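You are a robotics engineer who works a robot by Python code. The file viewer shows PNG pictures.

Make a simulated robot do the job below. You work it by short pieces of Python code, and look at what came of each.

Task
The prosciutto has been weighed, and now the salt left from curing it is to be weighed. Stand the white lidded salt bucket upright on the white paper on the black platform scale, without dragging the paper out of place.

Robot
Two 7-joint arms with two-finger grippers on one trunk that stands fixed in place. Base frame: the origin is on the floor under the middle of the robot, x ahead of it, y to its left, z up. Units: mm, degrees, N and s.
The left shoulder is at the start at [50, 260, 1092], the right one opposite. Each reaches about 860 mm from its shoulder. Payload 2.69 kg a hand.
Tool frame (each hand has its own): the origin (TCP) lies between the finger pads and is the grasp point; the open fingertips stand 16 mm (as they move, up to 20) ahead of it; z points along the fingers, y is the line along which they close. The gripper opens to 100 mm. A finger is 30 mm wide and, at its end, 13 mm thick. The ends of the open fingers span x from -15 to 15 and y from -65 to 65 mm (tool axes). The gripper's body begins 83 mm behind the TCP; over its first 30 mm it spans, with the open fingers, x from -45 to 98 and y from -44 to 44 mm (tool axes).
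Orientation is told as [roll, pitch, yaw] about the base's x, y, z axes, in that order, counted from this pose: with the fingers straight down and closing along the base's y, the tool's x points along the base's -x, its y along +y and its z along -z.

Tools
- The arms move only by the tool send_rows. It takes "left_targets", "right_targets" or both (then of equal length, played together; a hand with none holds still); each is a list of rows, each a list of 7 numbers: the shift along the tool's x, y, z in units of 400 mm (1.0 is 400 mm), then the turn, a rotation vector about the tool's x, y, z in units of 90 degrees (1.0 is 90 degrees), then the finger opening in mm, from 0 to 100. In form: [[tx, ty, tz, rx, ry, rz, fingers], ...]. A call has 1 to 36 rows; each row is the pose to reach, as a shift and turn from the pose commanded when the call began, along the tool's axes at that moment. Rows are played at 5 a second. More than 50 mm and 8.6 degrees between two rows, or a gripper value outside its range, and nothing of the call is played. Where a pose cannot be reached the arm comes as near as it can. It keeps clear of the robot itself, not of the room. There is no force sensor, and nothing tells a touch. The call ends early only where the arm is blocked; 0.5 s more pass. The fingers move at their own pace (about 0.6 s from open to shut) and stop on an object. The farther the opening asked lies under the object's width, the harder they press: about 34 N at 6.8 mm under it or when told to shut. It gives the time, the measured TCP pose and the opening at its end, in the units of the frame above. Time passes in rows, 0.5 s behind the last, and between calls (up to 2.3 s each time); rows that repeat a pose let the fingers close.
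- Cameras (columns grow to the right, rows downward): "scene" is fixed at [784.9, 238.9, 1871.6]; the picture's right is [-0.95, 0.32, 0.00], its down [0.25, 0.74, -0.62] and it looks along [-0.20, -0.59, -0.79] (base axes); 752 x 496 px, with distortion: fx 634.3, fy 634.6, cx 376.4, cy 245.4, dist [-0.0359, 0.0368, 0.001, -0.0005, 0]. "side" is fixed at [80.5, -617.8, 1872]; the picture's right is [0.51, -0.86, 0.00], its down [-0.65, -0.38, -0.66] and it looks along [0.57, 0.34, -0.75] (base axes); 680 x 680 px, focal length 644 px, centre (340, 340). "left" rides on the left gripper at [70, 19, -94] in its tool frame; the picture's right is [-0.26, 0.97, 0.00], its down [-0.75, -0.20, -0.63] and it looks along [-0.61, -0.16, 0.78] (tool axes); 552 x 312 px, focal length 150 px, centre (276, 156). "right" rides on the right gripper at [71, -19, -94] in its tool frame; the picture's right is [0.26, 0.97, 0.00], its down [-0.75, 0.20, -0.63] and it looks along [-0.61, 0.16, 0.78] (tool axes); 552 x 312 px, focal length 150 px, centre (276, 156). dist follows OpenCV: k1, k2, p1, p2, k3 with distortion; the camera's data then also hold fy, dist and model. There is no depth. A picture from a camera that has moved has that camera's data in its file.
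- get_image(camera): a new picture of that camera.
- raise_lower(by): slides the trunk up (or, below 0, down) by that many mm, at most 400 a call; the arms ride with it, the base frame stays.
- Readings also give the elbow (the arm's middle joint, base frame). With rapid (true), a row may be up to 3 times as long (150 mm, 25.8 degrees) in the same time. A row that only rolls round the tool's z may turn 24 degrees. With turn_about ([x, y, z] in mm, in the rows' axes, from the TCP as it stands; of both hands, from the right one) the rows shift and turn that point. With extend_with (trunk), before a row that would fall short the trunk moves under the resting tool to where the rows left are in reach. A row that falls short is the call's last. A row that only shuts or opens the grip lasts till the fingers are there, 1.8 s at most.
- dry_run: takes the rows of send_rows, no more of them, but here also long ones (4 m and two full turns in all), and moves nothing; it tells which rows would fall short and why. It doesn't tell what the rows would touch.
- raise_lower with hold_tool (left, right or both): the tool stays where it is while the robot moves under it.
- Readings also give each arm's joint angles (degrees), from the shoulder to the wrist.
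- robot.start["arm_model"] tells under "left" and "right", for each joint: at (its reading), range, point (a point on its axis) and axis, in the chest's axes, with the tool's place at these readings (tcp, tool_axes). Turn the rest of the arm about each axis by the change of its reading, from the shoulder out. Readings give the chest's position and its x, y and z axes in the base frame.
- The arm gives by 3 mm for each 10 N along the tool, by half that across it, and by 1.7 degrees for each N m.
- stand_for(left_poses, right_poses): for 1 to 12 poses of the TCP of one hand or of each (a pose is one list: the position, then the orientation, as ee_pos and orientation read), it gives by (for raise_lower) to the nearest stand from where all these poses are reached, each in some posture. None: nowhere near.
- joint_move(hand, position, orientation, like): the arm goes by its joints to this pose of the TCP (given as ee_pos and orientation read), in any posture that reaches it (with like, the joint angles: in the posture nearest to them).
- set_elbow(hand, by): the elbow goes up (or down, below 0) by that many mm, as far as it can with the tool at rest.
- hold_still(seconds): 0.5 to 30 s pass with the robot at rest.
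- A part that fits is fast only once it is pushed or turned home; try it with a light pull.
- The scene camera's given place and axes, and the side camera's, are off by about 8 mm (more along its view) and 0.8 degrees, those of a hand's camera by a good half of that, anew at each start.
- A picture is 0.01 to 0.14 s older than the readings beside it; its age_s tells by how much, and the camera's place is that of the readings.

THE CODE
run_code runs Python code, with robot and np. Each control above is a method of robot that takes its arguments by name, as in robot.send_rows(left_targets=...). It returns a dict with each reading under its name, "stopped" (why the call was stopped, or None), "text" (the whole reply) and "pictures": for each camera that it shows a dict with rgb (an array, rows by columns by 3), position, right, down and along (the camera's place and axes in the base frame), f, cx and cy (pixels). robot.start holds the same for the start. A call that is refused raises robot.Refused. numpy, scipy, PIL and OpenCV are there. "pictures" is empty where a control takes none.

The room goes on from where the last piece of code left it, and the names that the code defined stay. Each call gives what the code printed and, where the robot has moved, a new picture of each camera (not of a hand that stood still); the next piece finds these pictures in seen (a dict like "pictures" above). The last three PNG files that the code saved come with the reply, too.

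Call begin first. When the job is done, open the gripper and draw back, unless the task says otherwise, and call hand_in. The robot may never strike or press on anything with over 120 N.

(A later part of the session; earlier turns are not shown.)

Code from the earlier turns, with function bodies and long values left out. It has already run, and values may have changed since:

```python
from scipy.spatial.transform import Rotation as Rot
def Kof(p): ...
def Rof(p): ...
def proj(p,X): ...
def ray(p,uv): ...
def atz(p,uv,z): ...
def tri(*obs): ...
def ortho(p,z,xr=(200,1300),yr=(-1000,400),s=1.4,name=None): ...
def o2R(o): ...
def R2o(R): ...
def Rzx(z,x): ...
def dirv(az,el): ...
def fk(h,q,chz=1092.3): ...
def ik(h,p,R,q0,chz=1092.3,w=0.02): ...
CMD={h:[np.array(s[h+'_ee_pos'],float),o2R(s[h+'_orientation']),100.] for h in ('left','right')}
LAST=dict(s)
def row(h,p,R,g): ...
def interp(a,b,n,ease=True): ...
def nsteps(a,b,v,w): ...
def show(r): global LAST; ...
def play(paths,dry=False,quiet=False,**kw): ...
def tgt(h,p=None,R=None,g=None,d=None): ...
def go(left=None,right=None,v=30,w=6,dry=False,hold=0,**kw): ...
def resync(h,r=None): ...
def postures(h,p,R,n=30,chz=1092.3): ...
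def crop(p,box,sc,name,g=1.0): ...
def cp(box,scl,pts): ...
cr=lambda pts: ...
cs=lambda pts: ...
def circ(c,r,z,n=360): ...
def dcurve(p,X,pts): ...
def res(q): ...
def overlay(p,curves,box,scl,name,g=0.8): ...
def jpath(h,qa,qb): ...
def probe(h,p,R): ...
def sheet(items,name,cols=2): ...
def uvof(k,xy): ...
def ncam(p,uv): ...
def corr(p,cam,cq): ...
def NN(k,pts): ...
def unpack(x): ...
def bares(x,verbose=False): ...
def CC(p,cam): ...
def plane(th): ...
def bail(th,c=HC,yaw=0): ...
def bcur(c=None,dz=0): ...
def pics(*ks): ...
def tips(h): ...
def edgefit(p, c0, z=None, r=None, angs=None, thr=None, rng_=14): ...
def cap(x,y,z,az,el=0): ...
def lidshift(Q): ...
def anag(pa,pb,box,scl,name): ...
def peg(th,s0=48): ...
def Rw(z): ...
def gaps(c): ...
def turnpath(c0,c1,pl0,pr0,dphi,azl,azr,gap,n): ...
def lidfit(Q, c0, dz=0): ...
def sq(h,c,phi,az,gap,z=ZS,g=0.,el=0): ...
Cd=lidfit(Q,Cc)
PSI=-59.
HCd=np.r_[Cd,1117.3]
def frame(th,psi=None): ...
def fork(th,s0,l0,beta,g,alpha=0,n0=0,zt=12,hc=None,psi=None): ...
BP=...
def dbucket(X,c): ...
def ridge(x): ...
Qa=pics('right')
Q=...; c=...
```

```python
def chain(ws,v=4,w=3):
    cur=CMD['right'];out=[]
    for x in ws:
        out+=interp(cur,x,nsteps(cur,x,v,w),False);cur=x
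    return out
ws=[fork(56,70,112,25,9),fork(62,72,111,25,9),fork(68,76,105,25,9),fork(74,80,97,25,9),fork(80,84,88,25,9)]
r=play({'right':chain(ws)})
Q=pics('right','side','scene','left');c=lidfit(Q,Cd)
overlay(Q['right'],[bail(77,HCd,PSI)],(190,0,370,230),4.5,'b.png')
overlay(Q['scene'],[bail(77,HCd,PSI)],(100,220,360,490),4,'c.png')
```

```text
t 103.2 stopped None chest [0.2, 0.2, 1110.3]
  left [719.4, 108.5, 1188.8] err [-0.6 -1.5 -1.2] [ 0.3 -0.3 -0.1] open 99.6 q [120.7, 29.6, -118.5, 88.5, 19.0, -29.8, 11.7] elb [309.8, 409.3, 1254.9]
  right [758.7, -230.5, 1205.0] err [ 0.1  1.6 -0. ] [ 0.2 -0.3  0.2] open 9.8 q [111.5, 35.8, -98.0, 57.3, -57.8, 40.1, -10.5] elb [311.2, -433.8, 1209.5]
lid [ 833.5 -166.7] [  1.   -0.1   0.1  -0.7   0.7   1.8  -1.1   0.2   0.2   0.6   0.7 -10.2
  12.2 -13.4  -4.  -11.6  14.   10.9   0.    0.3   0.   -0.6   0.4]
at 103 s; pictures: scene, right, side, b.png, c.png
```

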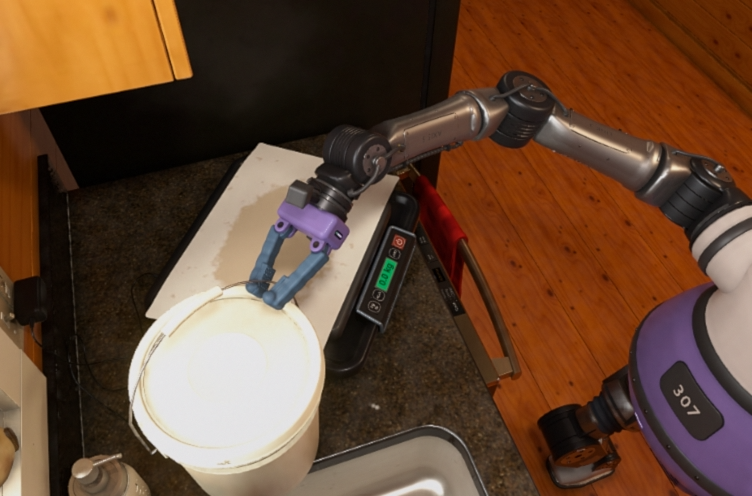

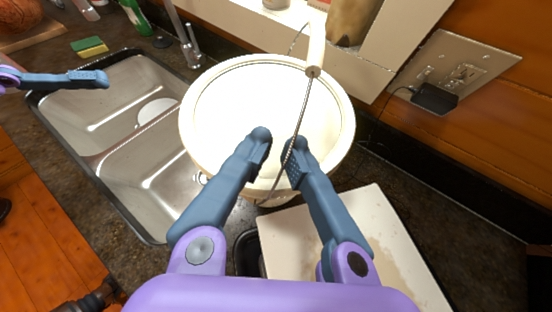

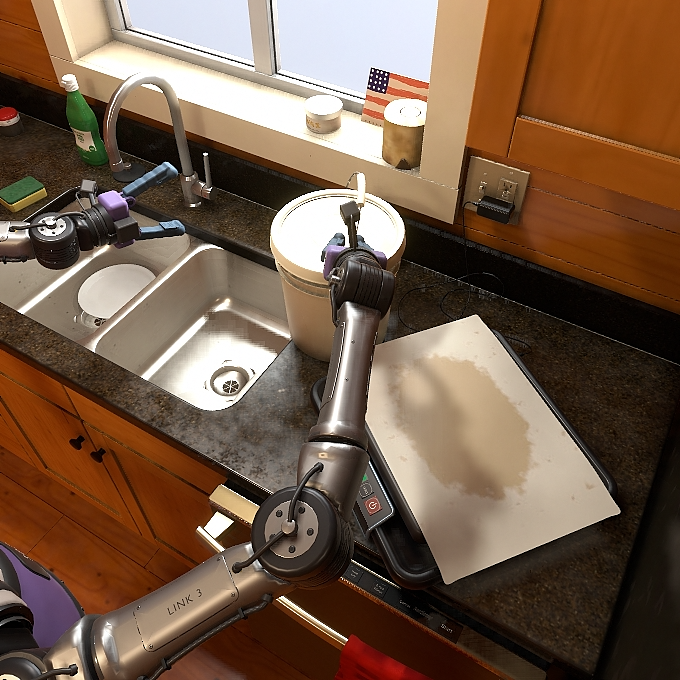

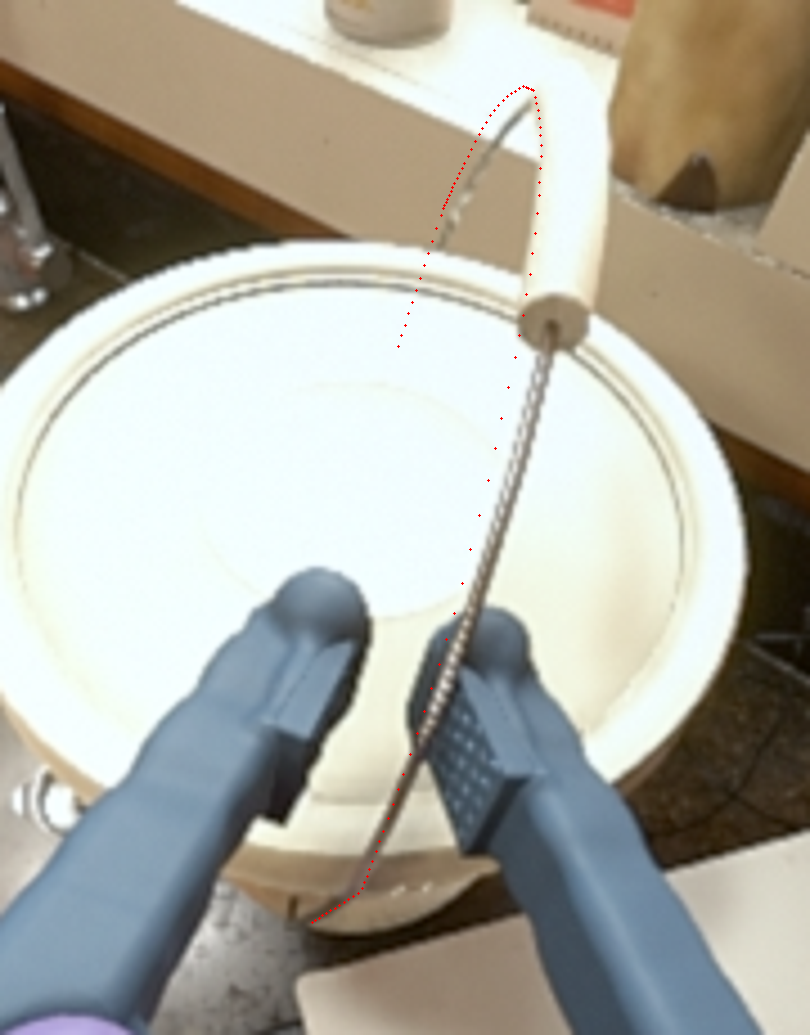

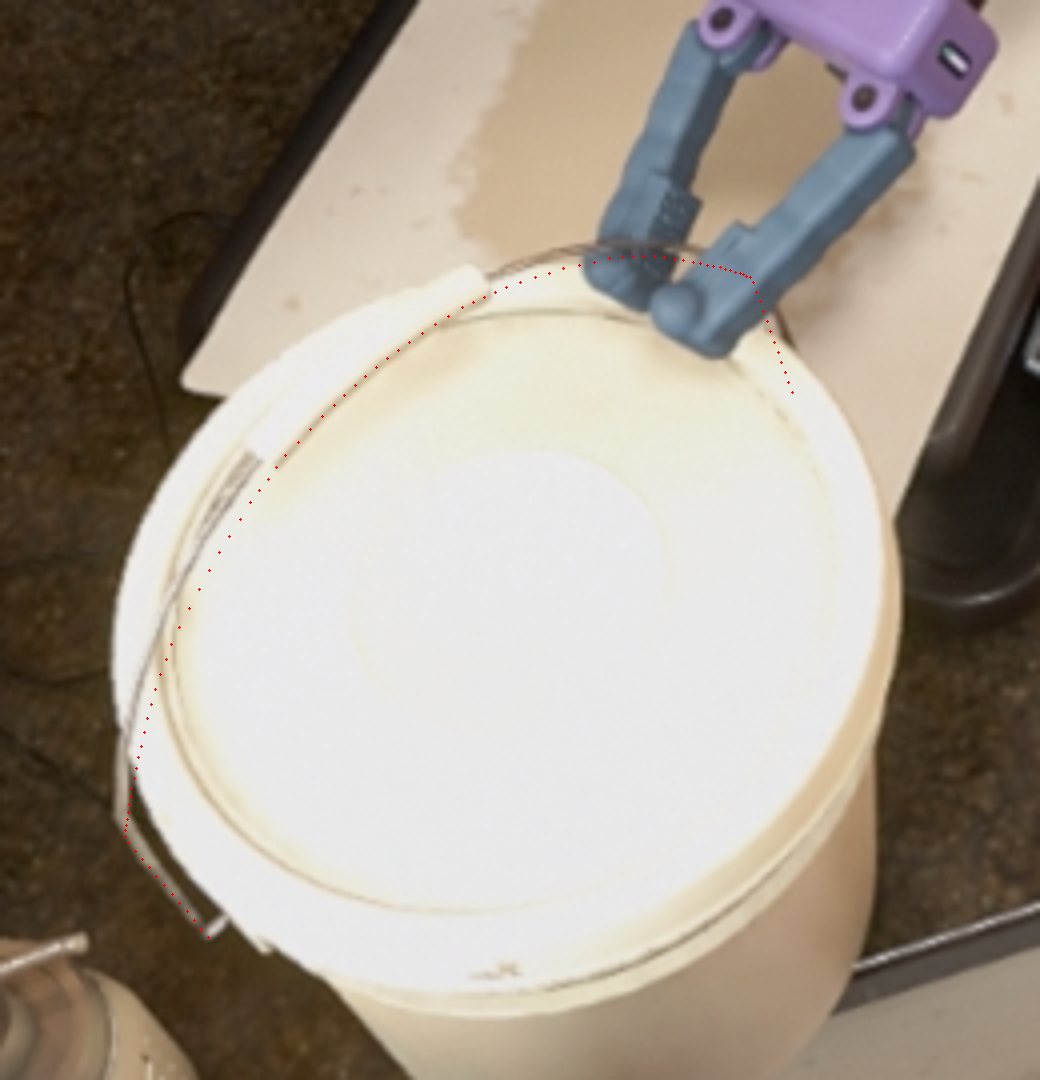

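```python
Cd=np.array([833.6,-166.7]);HCd=np.r_[Cd,1117.3]
r=robot.raise_lower(by=145,hold_tool='both');print(r['text']);show(r)
```

```text
clock: 106.1
left_ee_pos: [719.6, 107.9, 1188.5]
left_orientation: [85.2, 0.4, -110.1]
left_opening: 99.6
left_joint angles: [100.0, 32.0, -112.6, 90.2, -6.7, -36.5, 22.1]
left_elbow: [336.5, 422.1, 1295.0]
right_ee_pos: [758.9, -230.2, 1204.9]
right_orientation: [-23.1, 63.5, -169.6]
right_opening: 9.8
right_joint angles: [100.4, 40.7, -102.5, 67.3, -57.5, 24.3, -14.4]
right_elbow: [308.5, -461.0, 1298.5]
trunk travel left (down, up): [-315.0, 8.0]
chest position: [-0.1, 0.3, 1254.5]
chest axes: [[1.0, 0.0, -0.0001], [0.0, 1.0, 0.0001], [0.0001, -0.0001, 1.0]]
t 106.1 stopped None chest [-0.1, 0.3, 1254.5]
  left [719.6, 107.9, 1188.5] err [-0.4 -2.1 -1.5] [ 0.3 -0.3 -0.1] open 99.6 q [100.0, 32.0, -112.6, 90.2, -6.7, -36.5, 22.1] elb [336.5, 422.1, 1295.0]
  right [758.9, -230.2, 1204.9] err [ 0.3  1.9 -0.1] [ 0.3 -0.3  0.2] open 9.8 q [100.4, 40.7, -102.5, 67.3, -57.5, 24.3, -14.4] elb [308.5, -461.0, 1298.5]
at 106 s; pictures: scene, side
```

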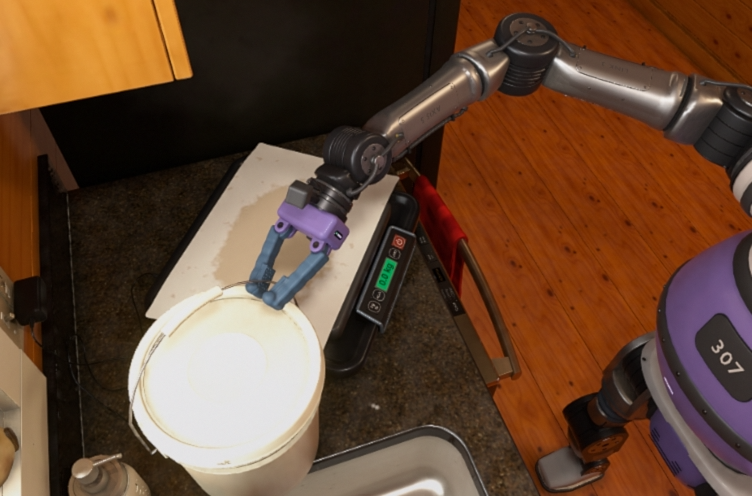

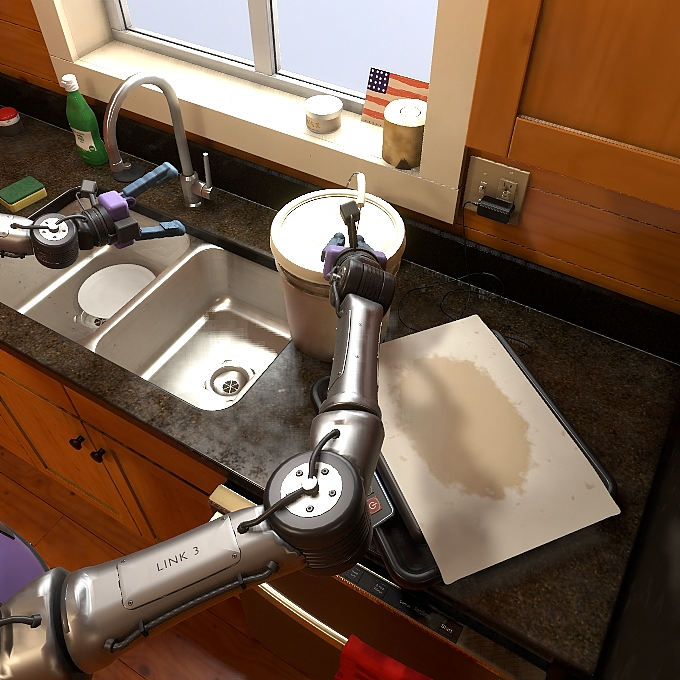

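```python
prof=np.array([(0,124.7),(20,124.9),(40,125.2),(58,125.5),(65,122),(73,117),(83,109),(96,98),(108,85),(120,66),(129,48),(134,34),(137,17),(138,0)])
def bailpts(th,hc=None,psi=None):
    pr=np.r_[prof,prof[::-1][1:]*[1,-1]];L=np.r_[0,np.cumsum(np.linalg.norm(np.diff(pr,axis=0),axis=1))];t=np.arange(0,L[-1],1.5)
    pr=np.stack([np.interp(t,L,pr[:,i]) for i in (0,1)],1);sdir,v,n=frame(th,psi)
    return (HCd if hc is None else hc)+pr[:,:1]*sdir+pr[:,1:]*v,np.where(np.abs(pr[:,1])<36,7.5,1.7),pr
def fdist(x,X):
    Y=(X-x[0])@x[1];y=x[2]/2+7.5;z=-72+np.sqrt(86.5**2-(y-27)**2);out=[]
    for sg in (-1,1):
        tip=np.array([sg*y,z]);a=tip-[sg*27,-72];a/=np.linalg.norm(a);m=np.array([-sg*a[1],sg*a[0]])
        q=Y[:,1:]-tip;al=q@a;th=q@m
        e=np.stack([np.abs(Y[:,0])-10.5,np.abs(al+43)-43,np.abs(th+0.75)-8.25],1)
        db=np.linalg.norm(np.maximum(e,0),axis=1)+np.minimum(e.max(1),0)
        dc=np.sqrt(np.maximum(np.abs(Y[:,0])-9,0)**2+al**2+th**2)-7
        out.append(np.minimum(db,dc))
    return np.array(out),Y
def play_range(x,th0):
    res=[]
    for d in (-0.5,0.5):
        th=th0;hit=None
        while abs(th-th0)<40:
            X,rad,pr=bailpts(th);D,Y=fdist(x,X);D=D-rad
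            if D.min()<0: f,i=np.unravel_index(D.argmin(),D.shape);hit=(th,'-+'[f],'l=%d'%pr[i,1],Y[i].round().tolist());break
            th+=d
        res.append(hit)
    return res
WS=[(88,100,94,30,10,0),(97,100,94,30,12,0),(97,112,79,30,16,0),(97,122,62,32,24,0),(97,122,62,38,30,20),(97,122,62,45,34,40),(97,126,54,45,34,45),(97,130,46,45,34,45),(97,133,38,45,34,45),(97,135,28,45,34,45),(97,137,17,45,34,50),(97,138,0,48,34,55),(95,138,0,50,20,58)]
q=np.array(LAST['right_joint angles'])
for w in WS:
    x=fork(*w,zt=0);q,e=ik('right',x[0],x[1],q,1254.5);print(w,play_range(x,w[0]),q.round(),round(e))
```

```text
(88, 100, 94, 30, 10, 0) [(85.0, '+', 'l=85', [10.0, 6.0, 3.0]), (91.0, '-', 'l=85', [10.0, -6.0, 3.0])] [ 108.   37. -110.   68.  -65.   27.   -7.] 0
(97, 100, 94, 30, 12, 0) [(93.5, '+', 'l=85', [10.0, 7.0, 4.0]), (100.5, '-', 'l=85', [10.0, -7.0, 4.0])] [ 114.   35. -120.   74.  -78.   22.    5.] 0
(97, 112, 79, 30, 16, 0) [(93.0, '+', 'l=68', [11.0, 8.0, 6.0]), (101.0, '-', 'l=68', [11.0, -8.0, 6.0])] [ 113.   33. -117.   70.  -76.   24.    2.] 0
(97, 122, 62, 32, 24, 0) [(92.0, '+', 'l=51', [10.0, 11.0, 7.0]), (102.0, '-', 'l=51', [10.0, -11.0, 7.0])] [ 111.   29. -114.   63.  -72.   29.   -3.] 0
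(97, 122, 62, 38, 30, 20) [(91.5, '+', 'l=35', [21.0, 16.0, 17.0]), (103.5, '-', 'l=74', [-10.0, -15.0, -8.0])] [ 118.   23. -125.   67.  -92.   31.   10.] 0
(97, 122, 62, 45, 34, 40) [(92.0, '+', 'l=35', [19.0, 16.0, 18.0]), (103.5, '-', 'l=77', [-10.0, -16.0, -11.0])] [ 121.   16. -133.   69. -112.   39.   22.] 0
(97, 126, 54, 45, 34, 45) [(94.0, '+', 'l=35', [13.0, 10.0, 13.0]), (103.5, '-', 'l=72', [-12.0, -17.0, -14.0])] [ 121.   14. -134.   68. -116.   40.   24.] 0
(97, 130, 46, 45, 34, 45) [(93.0, '+', 'l=26', [11.0, 10.0, 16.0]), (103.5, '-', 'l=64', [-11.0, -17.0, -15.0])] [ 120.   13. -134.   65. -114.   40.   22.] 0
(97, 133, 38, 45, 34, 45) [(92.0, '+', 'l=22', [6.0, 10.0, 16.0]), (103.0, '-', 'l=35', [8.0, -10.0, -5.0])] [ 119.   11. -133.   62. -113.   40.   20.] 0
(97, 135, 28, 45, 34, 45) [(92.0, '+', 'l=15', [4.0, 10.0, 14.0]), (102.5, '-', 'l=35', [-0.0, -11.0, -11.0])] [ 118.   10. -133.   58. -111.   40.   17.] 0
(97, 137, 17, 45, 34, 50) [(90.5, '+', 'l=7', [-2.0, 10.0, 15.0]), (102.0, '-', 'l=35', [-9.0, -11.0, -18.0])] [ 117.    7. -134.   56. -114.   40.   18.] 0
(97, 138, 0, 48, 34, 55) [(89.0, '+', 'l=0', [-11.0, 10.0, 12.0]), (103.5, '-', 'l=25', [-12.0, -12.0, -25.0])] [ 114.    2. -135.   47. -114.   43.   14.] 0
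(95, 138, 0, 50, 20, 58) [(92.0, '+', 'l=-11', [5.0, 3.0, 13.0]), (97.5, '-', 'l=-11', [12.0, -4.0, 4.0])] [ 113.    0. -136.   44. -113.   44.   12.] 0
at 106 s; pictures: none, as the robot has not moved
```

```python
def sof(l): return float(np.interp(l,prof[::-1,1][:11],prof[::-1,0][:11]))
def fk2(th,l,ga,g,al,roll=0,zt=0):
    x=fork(th,sof(l),l,ga,g,al,zt=0);R=x[1]@Rot.from_euler('z',roll,degrees=True).as_matrix()
    return [x[0]-R@[0,0,zt],R,float(g)]
for ga,al,roll,g in ((45,45,0,34),(40,50,0,38),(40,50,8,42),(40,50,-8,42),(35,55,0,40)):
    print(ga,al,roll,g)
    for l in (60,52,46,40,34,26):
        x=fk2(97,l,ga,g,al,roll,zt=-3);pr_=play_range(x,100)
        th=pr_[1][0];X,rad,pr=bailpts(th);D,Y=fdist(x,X);i=np.where(rad>5)[0][0]
        print('  ',l,pr_,'gripend',Y[i].round(),'clear',(D[0,i]-7.5).round(1))
```

```text
45 45 0 34
   60 [(93.0, '+', 'l=35', [18.0, 14.0, 14.0]), (103.5, '-', 'l=77', [-11.0, -17.0, -16.0])] gripend [30. -4.  2.] clear 15.8
   52 [(93.5, '+', 'l=34', [12.0, 10.0, 10.0]), (103.5, '-', 'l=69', [-11.0, -17.0, -17.0])] gripend [22. -7. -2.] clear 8.1
   46 [(93.0, '+', 'l=26', [11.0, 10.0, 13.0]), (103.5, '-', 'l=64', [-11.0, -17.0, -18.0])] gripend [16. -9. -5.] clear 3.1
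   40 [(93.0, '+', 'l=19', [12.0, 10.0, 14.0]), (103.5, '-', 'l=35', [11.0, -10.0, -8.0])] gripend [ 11. -10.  -8.] clear -0.0
   34 [(92.5, '+', 'l=15', [9.0, 10.0, 14.0]), (103.0, '-', 'l=35', [5.0, -11.0, -10.0])] gripend [  5. -11. -10.] clear -0.6
   26 [(92.0, '+', 'l=7', [8.0, 10.0, 15.0]), (102.5, '-', 'l=35', [-2.0, -11.0, -15.0])] gripend [ -2. -11. -15.] clear -0.5
40 50 0 38
   60 [(93.0, '+', 'l=35', [15.0, 14.0, 16.0]), (104.0, '-', 'l=79', [-11.0, -18.0, -20.0])] gripend [30. -3.  4.] clear 17.5
   52 [(92.5, '+', 'l=31', [11.0, 12.0, 15.0]), (104.0, '-', 'l=72', [-10.0, -18.0, -21.0])] gripend [23. -6. -1.] clear 10.2
   46 [(91.5, '+', 'l=26', [7.0, 12.0, 16.0]), (104.0, '-', 'l=67', [-11.0, -18.0, -22.0])] gripend [18. -8. -4.] clear 5.3
   40 [(91.0, '+', 'l=22', [5.0, 12.0, 16.0]), (104.0, '-', 'l=61', [-11.0, -18.0, -23.0])] gripend [ 13. -10.  -8.] clear 1.8
   34 [(90.0, '+', 'l=19', [0.0, 12.0, 16.0]), (104.0, '-', 'l=56', [-10.0, -18.0, -23.0])] gripend [  8. -12. -12.] clear -0.0
   26 [(89.5, '+', 'l=13', [-2.0, 12.0, 15.0]), (103.5, '-', 'l=35', [1.0, -12.0, -17.0])] gripend [  1. -12. -17.] clear -0.2
40 50 8 42
   60 [(90.0, '+', 'l=35', [13.0, 16.0, 20.0]), (106.0, '-', 'l=78', [-10.0, -19.0, -21.0])] gripend [ 31. -11.   2.] clear 15.1
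   52 [(90.0, '+', 'l=34', [7.0, 14.0, 16.0]), (106.0, '-', 'l=72', [-11.0, -20.0, -22.0])] gripend [ 23. -13.  -3.] clear 7.5
   46 [(89.5, '+', 'l=31', [3.0, 14.0, 15.0]), (106.0, '-', 'l=65', [-10.0, -19.0, -23.0])] gripend [ 18. -14.  -6.] clear 2.2
   40 [(89.0, '+', 'l=26', [0.0, 14.0, 15.0]), (105.0, '-', 'l=35', [12.0, -14.0, -9.0])] gripend [ 12. -14.  -9.] clear -0.3
   34 [(88.5, '+', 'l=22', [-2.0, 14.0, 16.0]), (104.5, '-', 'l=35', [6.0, -14.0, -12.0])] gripend [  6. -14. -12.] clear -0.5
   26 [(88.5, '+', 'l=16', [-4.0, 14.0, 14.0]), (104.5, '-', 'l=35', [1.0, -14.0, -18.0])] gripend [  1. -14. -18.] clear -0.9
40 50 -8 42
   60 [(93.5, '+', 'l=35', [14.0, 15.0, 15.0]), (103.0, '-', 'l=81', [-11.0, -19.0, -19.0])] gripend [29.  2.  5.] clear 21.9
   52 [(92.5, '+', 'l=28', [11.0, 14.0, 17.0]), (103.0, '-', 'l=74', [-11.0, -20.0, -21.0])] gripend [22. -2.  0.] clear 14.8
   46 [(90.5, '+', 'l=26', [4.0, 14.0, 17.0]), (103.0, '-', 'l=69', [-12.0, -19.0, -22.0])] gripend [17. -4. -3.] clear 10.1
   40 [(88.5, '+', 'l=25', [-3.0, 14.0, 17.0]), (103.5, '-', 'l=64', [-11.0, -20.0, -24.0])] gripend [13. -7. -7.] clear 6.0
   34 [(87.0, '+', 'l=22', [-8.0, 14.0, 18.0]), (103.5, '-', 'l=59', [-11.0, -19.0, -24.0])] gripend [  9. -10. -11.] clear 3.3
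   26 [(87.0, '+', 'l=16', [-10.0, 14.0, 16.0]), (104.0, '-', 'l=53', [-11.0, -19.0, -28.0])] gripend [  4. -12. -17.] clear 0.6
35 55 0 40
   60 [(92.5, '+', 'l=35', [12.0, 14.0, 19.0]), (103.5, '-', 'l=82', [-11.0, -19.0, -22.0])] gripend [29. -1.  7.] clear 18.8
   52 [(91.0, '+', 'l=34', [4.0, 13.0, 16.0]), (103.5, '-', 'l=75', [-12.0, -19.0, -24.0])] gripend [22. -4.  1.] clear 12.1
   46 [(89.5, '+', 'l=31', [-2.0, 13.0, 16.0]), (103.5, '-', 'l=70', [-12.0, -19.0, -25.0])] gripend [17. -6. -3.] clear 7.7
   40 [(88.5, '+', 'l=26', [-5.0, 13.0, 17.0]), (104.0, '-', 'l=65', [-11.0, -19.0, -27.0])] gripend [14. -9. -7.] clear 4.0
   34 [(87.5, '+', 'l=23', [-9.0, 13.0, 16.0]), (104.0, '-', 'l=60', [-11.0, -19.0, -28.0])] gripend [  9. -11. -11.] clear 1.7
   26 [(87.5, '+', 'l=16', [-10.0, 13.0, 15.0]), (104.5, '-', 'l=55', [-11.0, -18.0, -31.0])] gripend [  5. -13. -18.] clear -0.3
at 106 s; pictures: none, as the robot has not moved
```

```python
ws=[fork(*w,zt=0) for w in [(88,100,94,30,10,0),(97,100,94,30,12,0),(97,112,79,30,16,0),(97,122,62,32,22,0),(97,122,62,35,27,12),(97,122,62,38,32,24)]]+[fk2(97,60,40,37,38,-2,-2),fk2(97,58,42,40,52,-4,-3)]
pth=chain(ws,v=5,w=4)
# let the opening follow the turn
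ws2=[fk2(97,l,42,40,52,-4,-3) for l in (50,42,34,26,17,8)]+[fk2(97,0,46,38,55,-2,-3)]
play({'right':pth+ws2},dry=True);print(len(pth))
```

```text
every row is in reach
32
at 106 s; pictures: scene, side
```

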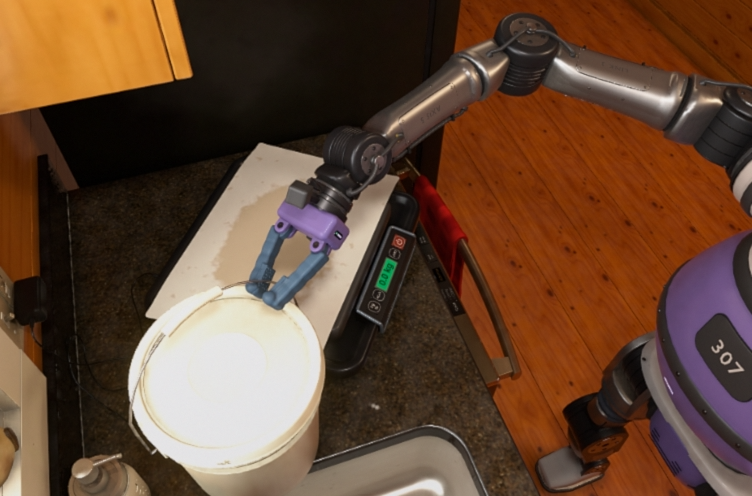

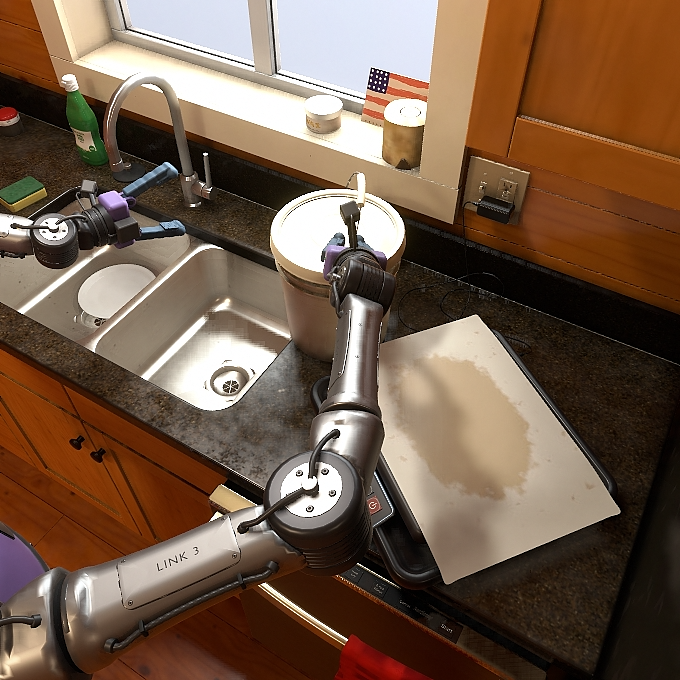

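```python
r=play({'right':pth})
Q=pics('right','side','scene','left');c=lidfit(Q,Cd)
overlay(Q['right'],[bail(103,HCd,PSI)],(170,20,390,260),4.2,'b.png')
overlay(Q['scene'],[bail(103,HCd,PSI)],(100,220,400,490),3.5,'c.png')
```

```text
t 112.9 stopped None chest [0.1, 0.4, 1256.7]
  left [719.7, 107.3, 1190.3] err [-0.3 -2.7  0.3] [ 0.3 -0.3 -0.1] open 99.6 q [99.9, 32.0, -112.5, 90.2, -6.8, -36.6, 22.1] elb [338.9, 420.4, 1296.1]
  right [778.6, -183.7, 1238.0] err [-0.3  0.2 -1.3] [0.  0.1 0.2] open 39.4 q [115.6, 19.1, -125.2, 72.1, -134.0, 45.5, 21.3] elb [341.9, -353.0, 1382.0]
lid [ 833.6 -166.3] [ 1.1 -0.3  0.5  1.1 -5.   0.8 -1.4 -4.8 -1.6  1.   0.4  0.5 -0.1 -1.6
 -1.  -0.  -0.1  2.4 -1.1  0.2 -0.2 -0.6  0.3]
at 113 s; pictures: scene, right, side, b.png, c.png
```

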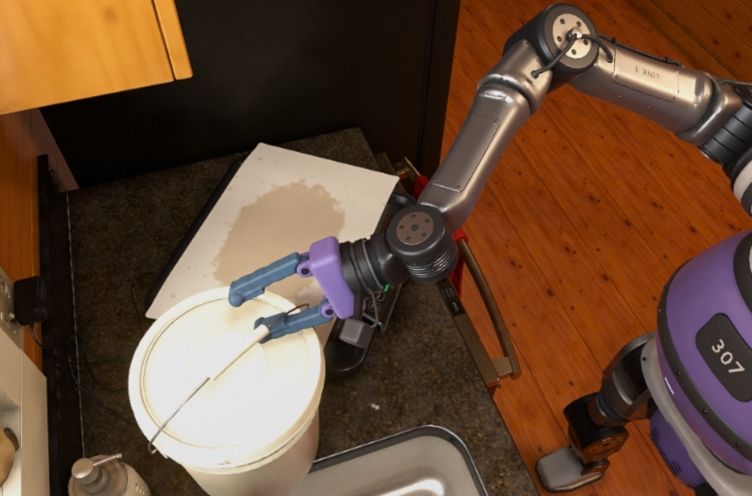

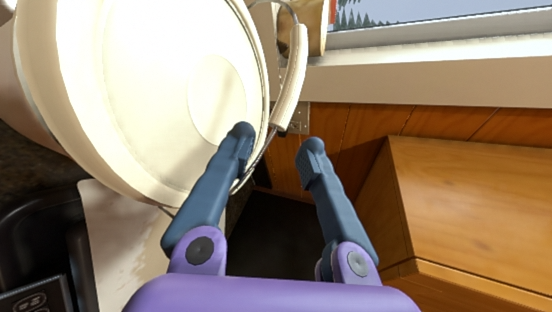

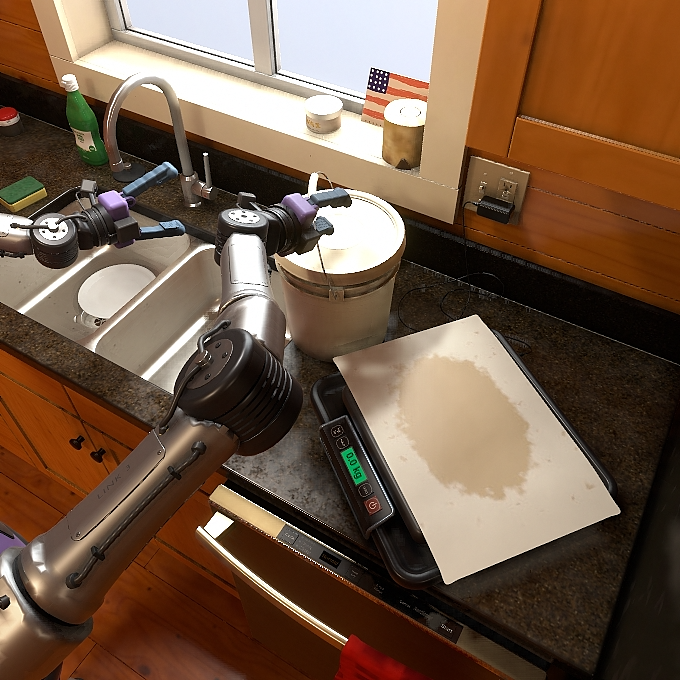

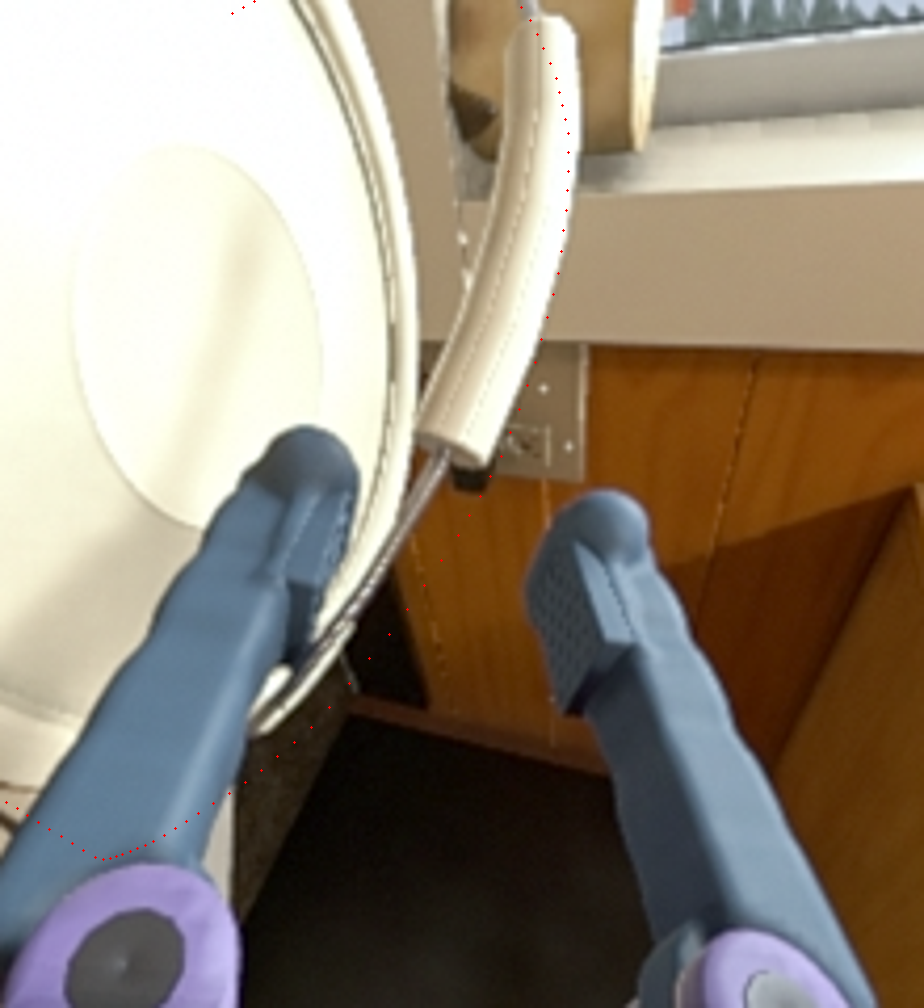

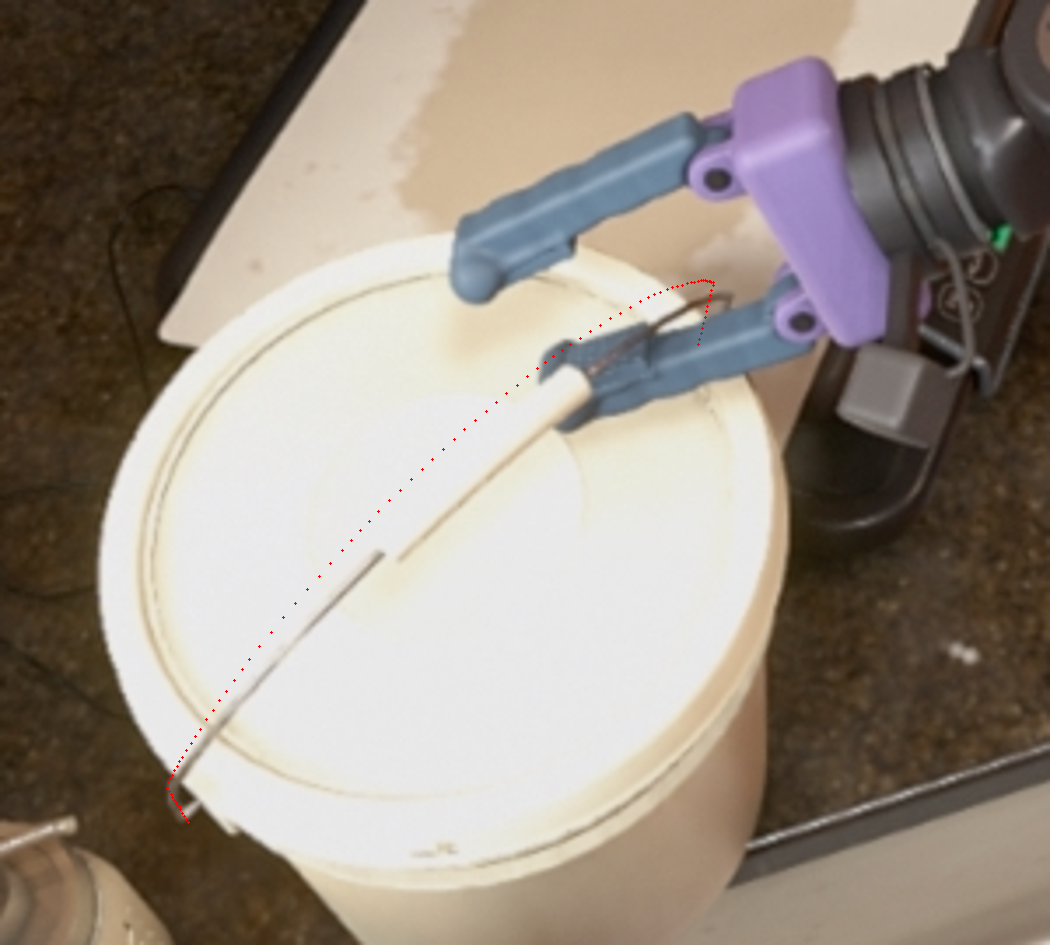

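```python
a=tri((Q['right'],cp((170,20),4.2,(452,450))),(Q['scene'],cp((100,220),3.5,(577,380))))
b=tri((Q['right'],cp((170,20),4.2,(535,20))),(Q['scene'],cp((100,220),3.5,(388,550))))
print(a,b)
u,v,_=frame(0)
for P in (a[0],b[0]):
    d=P-HCd;print('u,v,z',round(d@u,1),round(d@v,1),round(d[2],1),'theta',np.degrees(np.arctan2(d[2],d@u)).round(1),'s',np.hypot(d[2],d@u).round(1),'tool',((P-CMD['right'][0])@CMD['right'][1]).round(1))
overlay(Q['right'],[bail(108,HCd,PSI)],(130,0,390,260),3.8,'b.png')
overlay(Q['left'],[bail(108,HCd,PSI)],(220,90,380,260),5,'c.png')
```

```text
(array([ 778.7, -150.9, 1244.1]), [1.3, 1.3]) (array([ 846.5, -108.8, 1243.6]), [3.0, 3.0])
u,v,z -41.8 38.9 126.8 theta 108.3 s 133.5 tool [31.9 -8.4 -5.4]
u,v,z -43.0 -40.9 126.3 theta 108.8 s 133.4 tool [85.8 -5.6 53.4]
at 113 s; pictures: b.png, c.png
```

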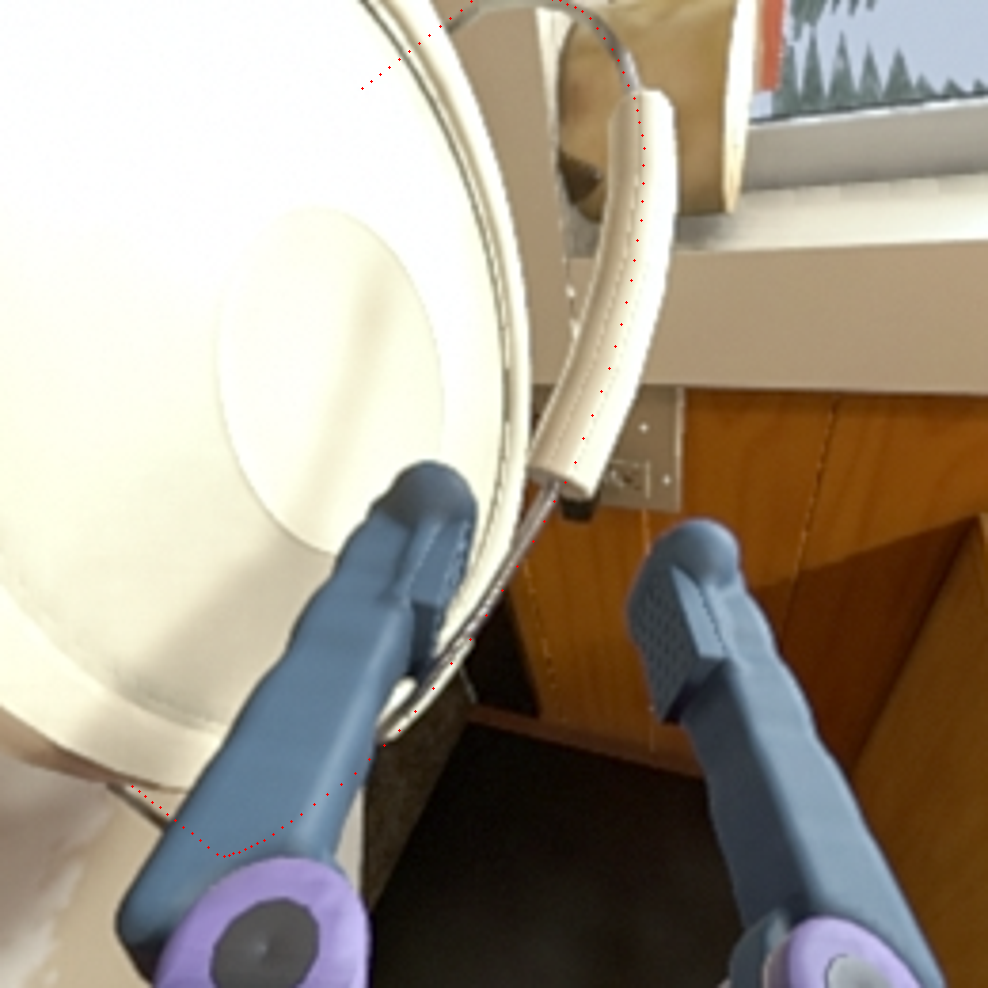

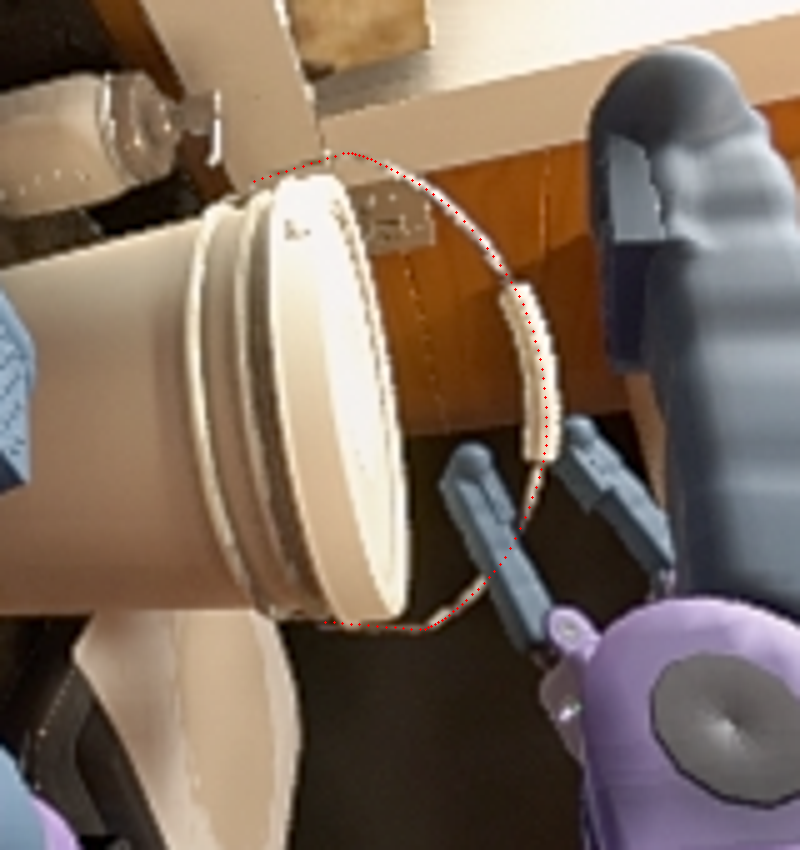

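```python
def bailpts(th,hc=None,psi=None):
    pr=np.r_[prof,prof[::-1][1:]*[1,-1]];L=np.r_[0,np.cumsum(np.linalg.norm(np.diff(pr,axis=0),axis=1))];t=np.arange(0,L[-1],1.5)
    pr=np.stack([np.interp(t,L,pr[:,i]) for i in (0,1)],1);sdir,v,n=frame(th,psi)
    return (HCd if hc is None else hc)+pr[:,:1]*sdir+pr[:,1:]*v,np.where(np.abs(pr[:,1])<38,7.5,1.7),pr
def fdist(x,X):
    Y=(X-x[0])@x[1];y=x[2]/2+7.5;z=-72+np.sqrt(86.5**2-(y-27)**2);out=[]
    def box(e): return np.linalg.norm(np.maximum(e,0),axis=1)+np.minimum(e.max(1),0)
    for sg in (-1,1):
        tip=np.array([sg*y,z]);a=tip-[sg*27,-72];a/=np.linalg.norm(a);m=np.array([-sg*a[1],sg*a[0]])
        q=Y[:,1:]-tip;al=q@a;th=q@m
        d1=box(np.stack([np.abs(Y[:,0])-10,np.abs(al+43)-43,np.abs(th+3.25)-5.75],1))
        d2=box(np.stack([np.abs(Y[:,0])-10.5,np.abs(al+14)-14,np.abs(th-3.75)-3.75],1))
        dc=np.sqrt(np.maximum(np.abs(Y[:,0])-9,0)**2+al**2+th**2)-7
        out.append(np.minimum(np.minimum(d1,d2),dc))
    return np.array(out),Y
def rest(x):
    th=96
    while th<125:
        X,rad,pr=bailpts(th);D,Y=fdist(x,X);D=D-rad
        if D[0].min()<0:
            i=D[0].argmin();j=np.where(rad>5)[0][0];return th,'l=%d'%pr[i,1],Y[i].round().tolist(),'gripend',Y[j].round().tolist(),round(float(D[0,j]),1),'upper clear',round(float(D[1].min()),1)
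        th+=0.25
print(rest(CMD['right']))
W2=[(97,58,42,40,52,-8,2),(97,58,42,42,52,-10,6),(97,52,42,42,52,-10,6),(97,46,42,42,52,-10,6),(97,40,42,42,52,-10,6),(97,34,42,42,52,-10,6),(97,27,42,42,52,-9,5),(97,18,43,40,53,-7,4),(97,9,45,38,54,-4,3),(97,0,47,34,55,0,2)]
for w in W2: print(w,rest(fk2(*w)))
```

```text
(106.25, 'l=81', [-10.0, -23.0, -23.0], 'gripend', [30.0, -5.0, -2.0], 17.0, 'upper clear', 24.6)
(97, 58, 42, 40, 52, -8, 2) (102.75, 'l=78', [-10.0, -18.0, -14.0], 'gripend', [26.0, 2.0, 7.0], 19.0, 'upper clear', 16.0)
(97, 58, 42, 42, 52, -10, 6) (102.5, 'l=79', [-11.0, -19.0, -10.0], 'gripend', [25.0, 3.0, 11.0], 20.6, 'upper clear', 15.6)
(97, 52, 42, 42, 52, -10, 6) (102.5, 'l=74', [-12.0, -19.0, -11.0], 'gripend', [20.0, -0.0, 8.0], 15.4, 'upper clear', 15.7)
(97, 46, 42, 42, 52, -10, 6) (102.75, 'l=69', [-11.0, -19.0, -13.0], 'gripend', [16.0, -4.0, 5.0], 10.6, 'upper clear', 16.9)
(97, 40, 42, 42, 52, -10, 6) (103.0, 'l=64', [-11.0, -19.0, -14.0], 'gripend', [12.0, -6.0, 1.0], 6.9, 'upper clear', 18.2)
(97, 34, 42, 42, 52, -10, 6) (105.25, 'l=53', [-3.0, -19.0, -14.0], 'gripend', [10.0, -12.0, -5.0], 1.1, 'upper clear', 23.2)
(97, 27, 42, 42, 52, -9, 5) (104.75, 'l=37', [4.0, -13.0, -10.0], 'gripend', [4.0, -13.0, -10.0], -0.3, 'upper clear', 22.7)
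(97, 18, 43, 40, 53, -7, 4) (103.0, 'l=37', [-5.0, -13.0, -16.0], 'gripend', [-5.0, -13.0, -16.0], -0.2, 'upper clear', 19.8)
(97, 9, 45, 38, 54, -4, 3) (104.25, 'l=22', [0.0, -12.0, -15.0], 'gripend', [-12.0, -15.0, -24.0], 1.6, 'upper clear', 21.7)
(97, 0, 47, 34, 55, 0, 2) (103.75, 'l=10', [1.0, -11.0, -14.0], 'gripend', [-21.0, -14.0, -30.0], 6.8, 'upper clear', 20.2)
at 113 s; pictures: none, as the robot has not moved
```

```python
r=play({'right':chain([fk2(*w) for w in W2[:6]],v=3,w=3)})
Q=pics('right','side','scene');c=lidfit(Q,Cd)
overlay(Q['right'],[bail(105,HCd,PSI)],(170,40,390,260),4.2,'a.png')
if np.linalg.norm(c-Cd)<3:
    r=play({'right':chain([fk2(*w) for w in W2[6:]],v=3,w=3)})
    Q=pics('right','side','scene','left');c=lidfit(Q,Cd)
    overlay(Q['right'],[bail(104,HCd,PSI)],(170,40,390,260),4.2,'b.png')
    overlay(Q['scene'],[bail(104,HCd,PSI)],(100,240,400,490),3.5,'c.png')
```

```text
t 116.4 stopped None chest [0.1, 0.5, 1256.7]
  left [719.6, 107.4, 1190.3] err [-0.4 -2.6  0.3] [ 0.3 -0.3 -0.1] open 99.6 q [99.8, 32.0, -112.5, 90.2, -6.8, -36.6, 22.1] elb [338.9, 420.4, 1296.1]
  right [791.0, -167.9, 1252.9] err [0.5 1.7 0.5] [0.2 0.1 0. ] open 42.2 q [115.7, 15.6, -125.3, 66.8, -129.7, 44.2, 12.3] elb [345.0, -333.7, 1386.5]
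lid [ 823.7 -166. ] [  0.6   0.    1.3   0.4  -1.5   1.2   6.9  -9.2 -10.3   0.4   0.1   1.7
  -0.5  -0.1  -0.    0.4   2.4  -4.6  -0.3   0.5  -0.2  -0.5   0.1]
at 116 s; pictures: scene, right, side, a.png
```

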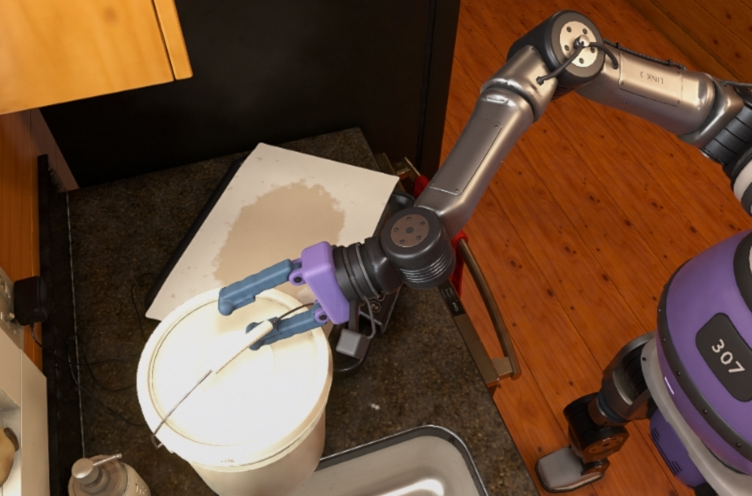

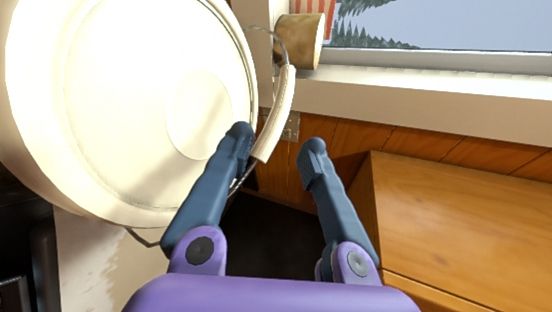

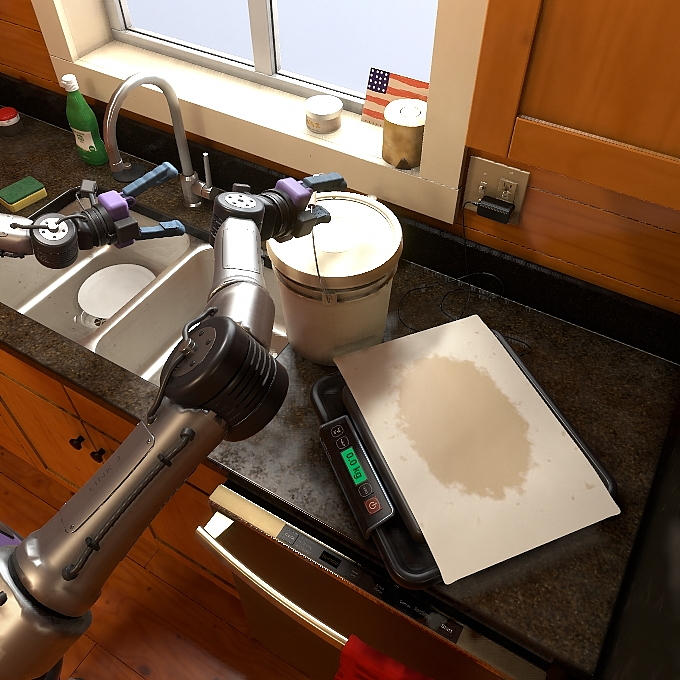

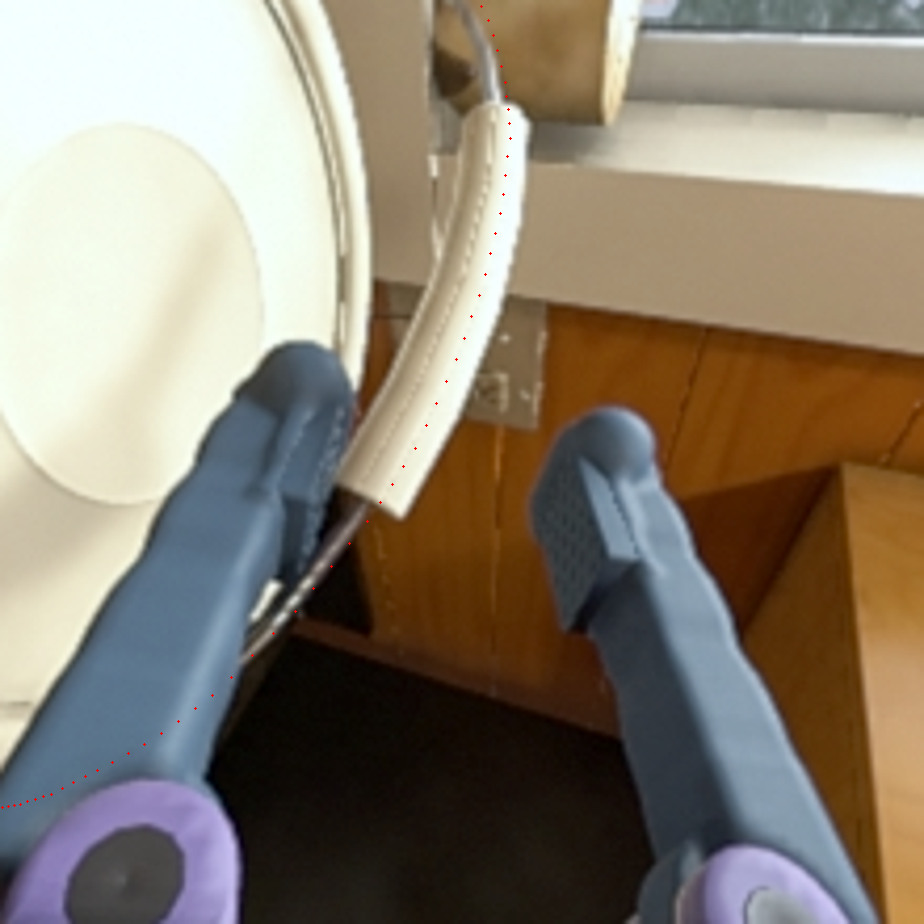

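```python
Ce=c.copy();HCe=np.r_[Ce,1117.3]
Q=pics('right','side','scene','left')
overlay(Q['side'],bcur(Ce)+[bail(103,HCe,-61)],(250,160,450,390),4.5,'a.png')
overlay(Q['scene'],bcur(Ce)+[bail(103,HCe,-61)],(110,250,380,496),4,'b.png')
overlay(Q['left'],bcur(Ce)+[bail(103,HCe,-61)],(190,100,350,240),6,'c.png')
```

```text
at 116 s; pictures: a.png, b.png, c.png
```

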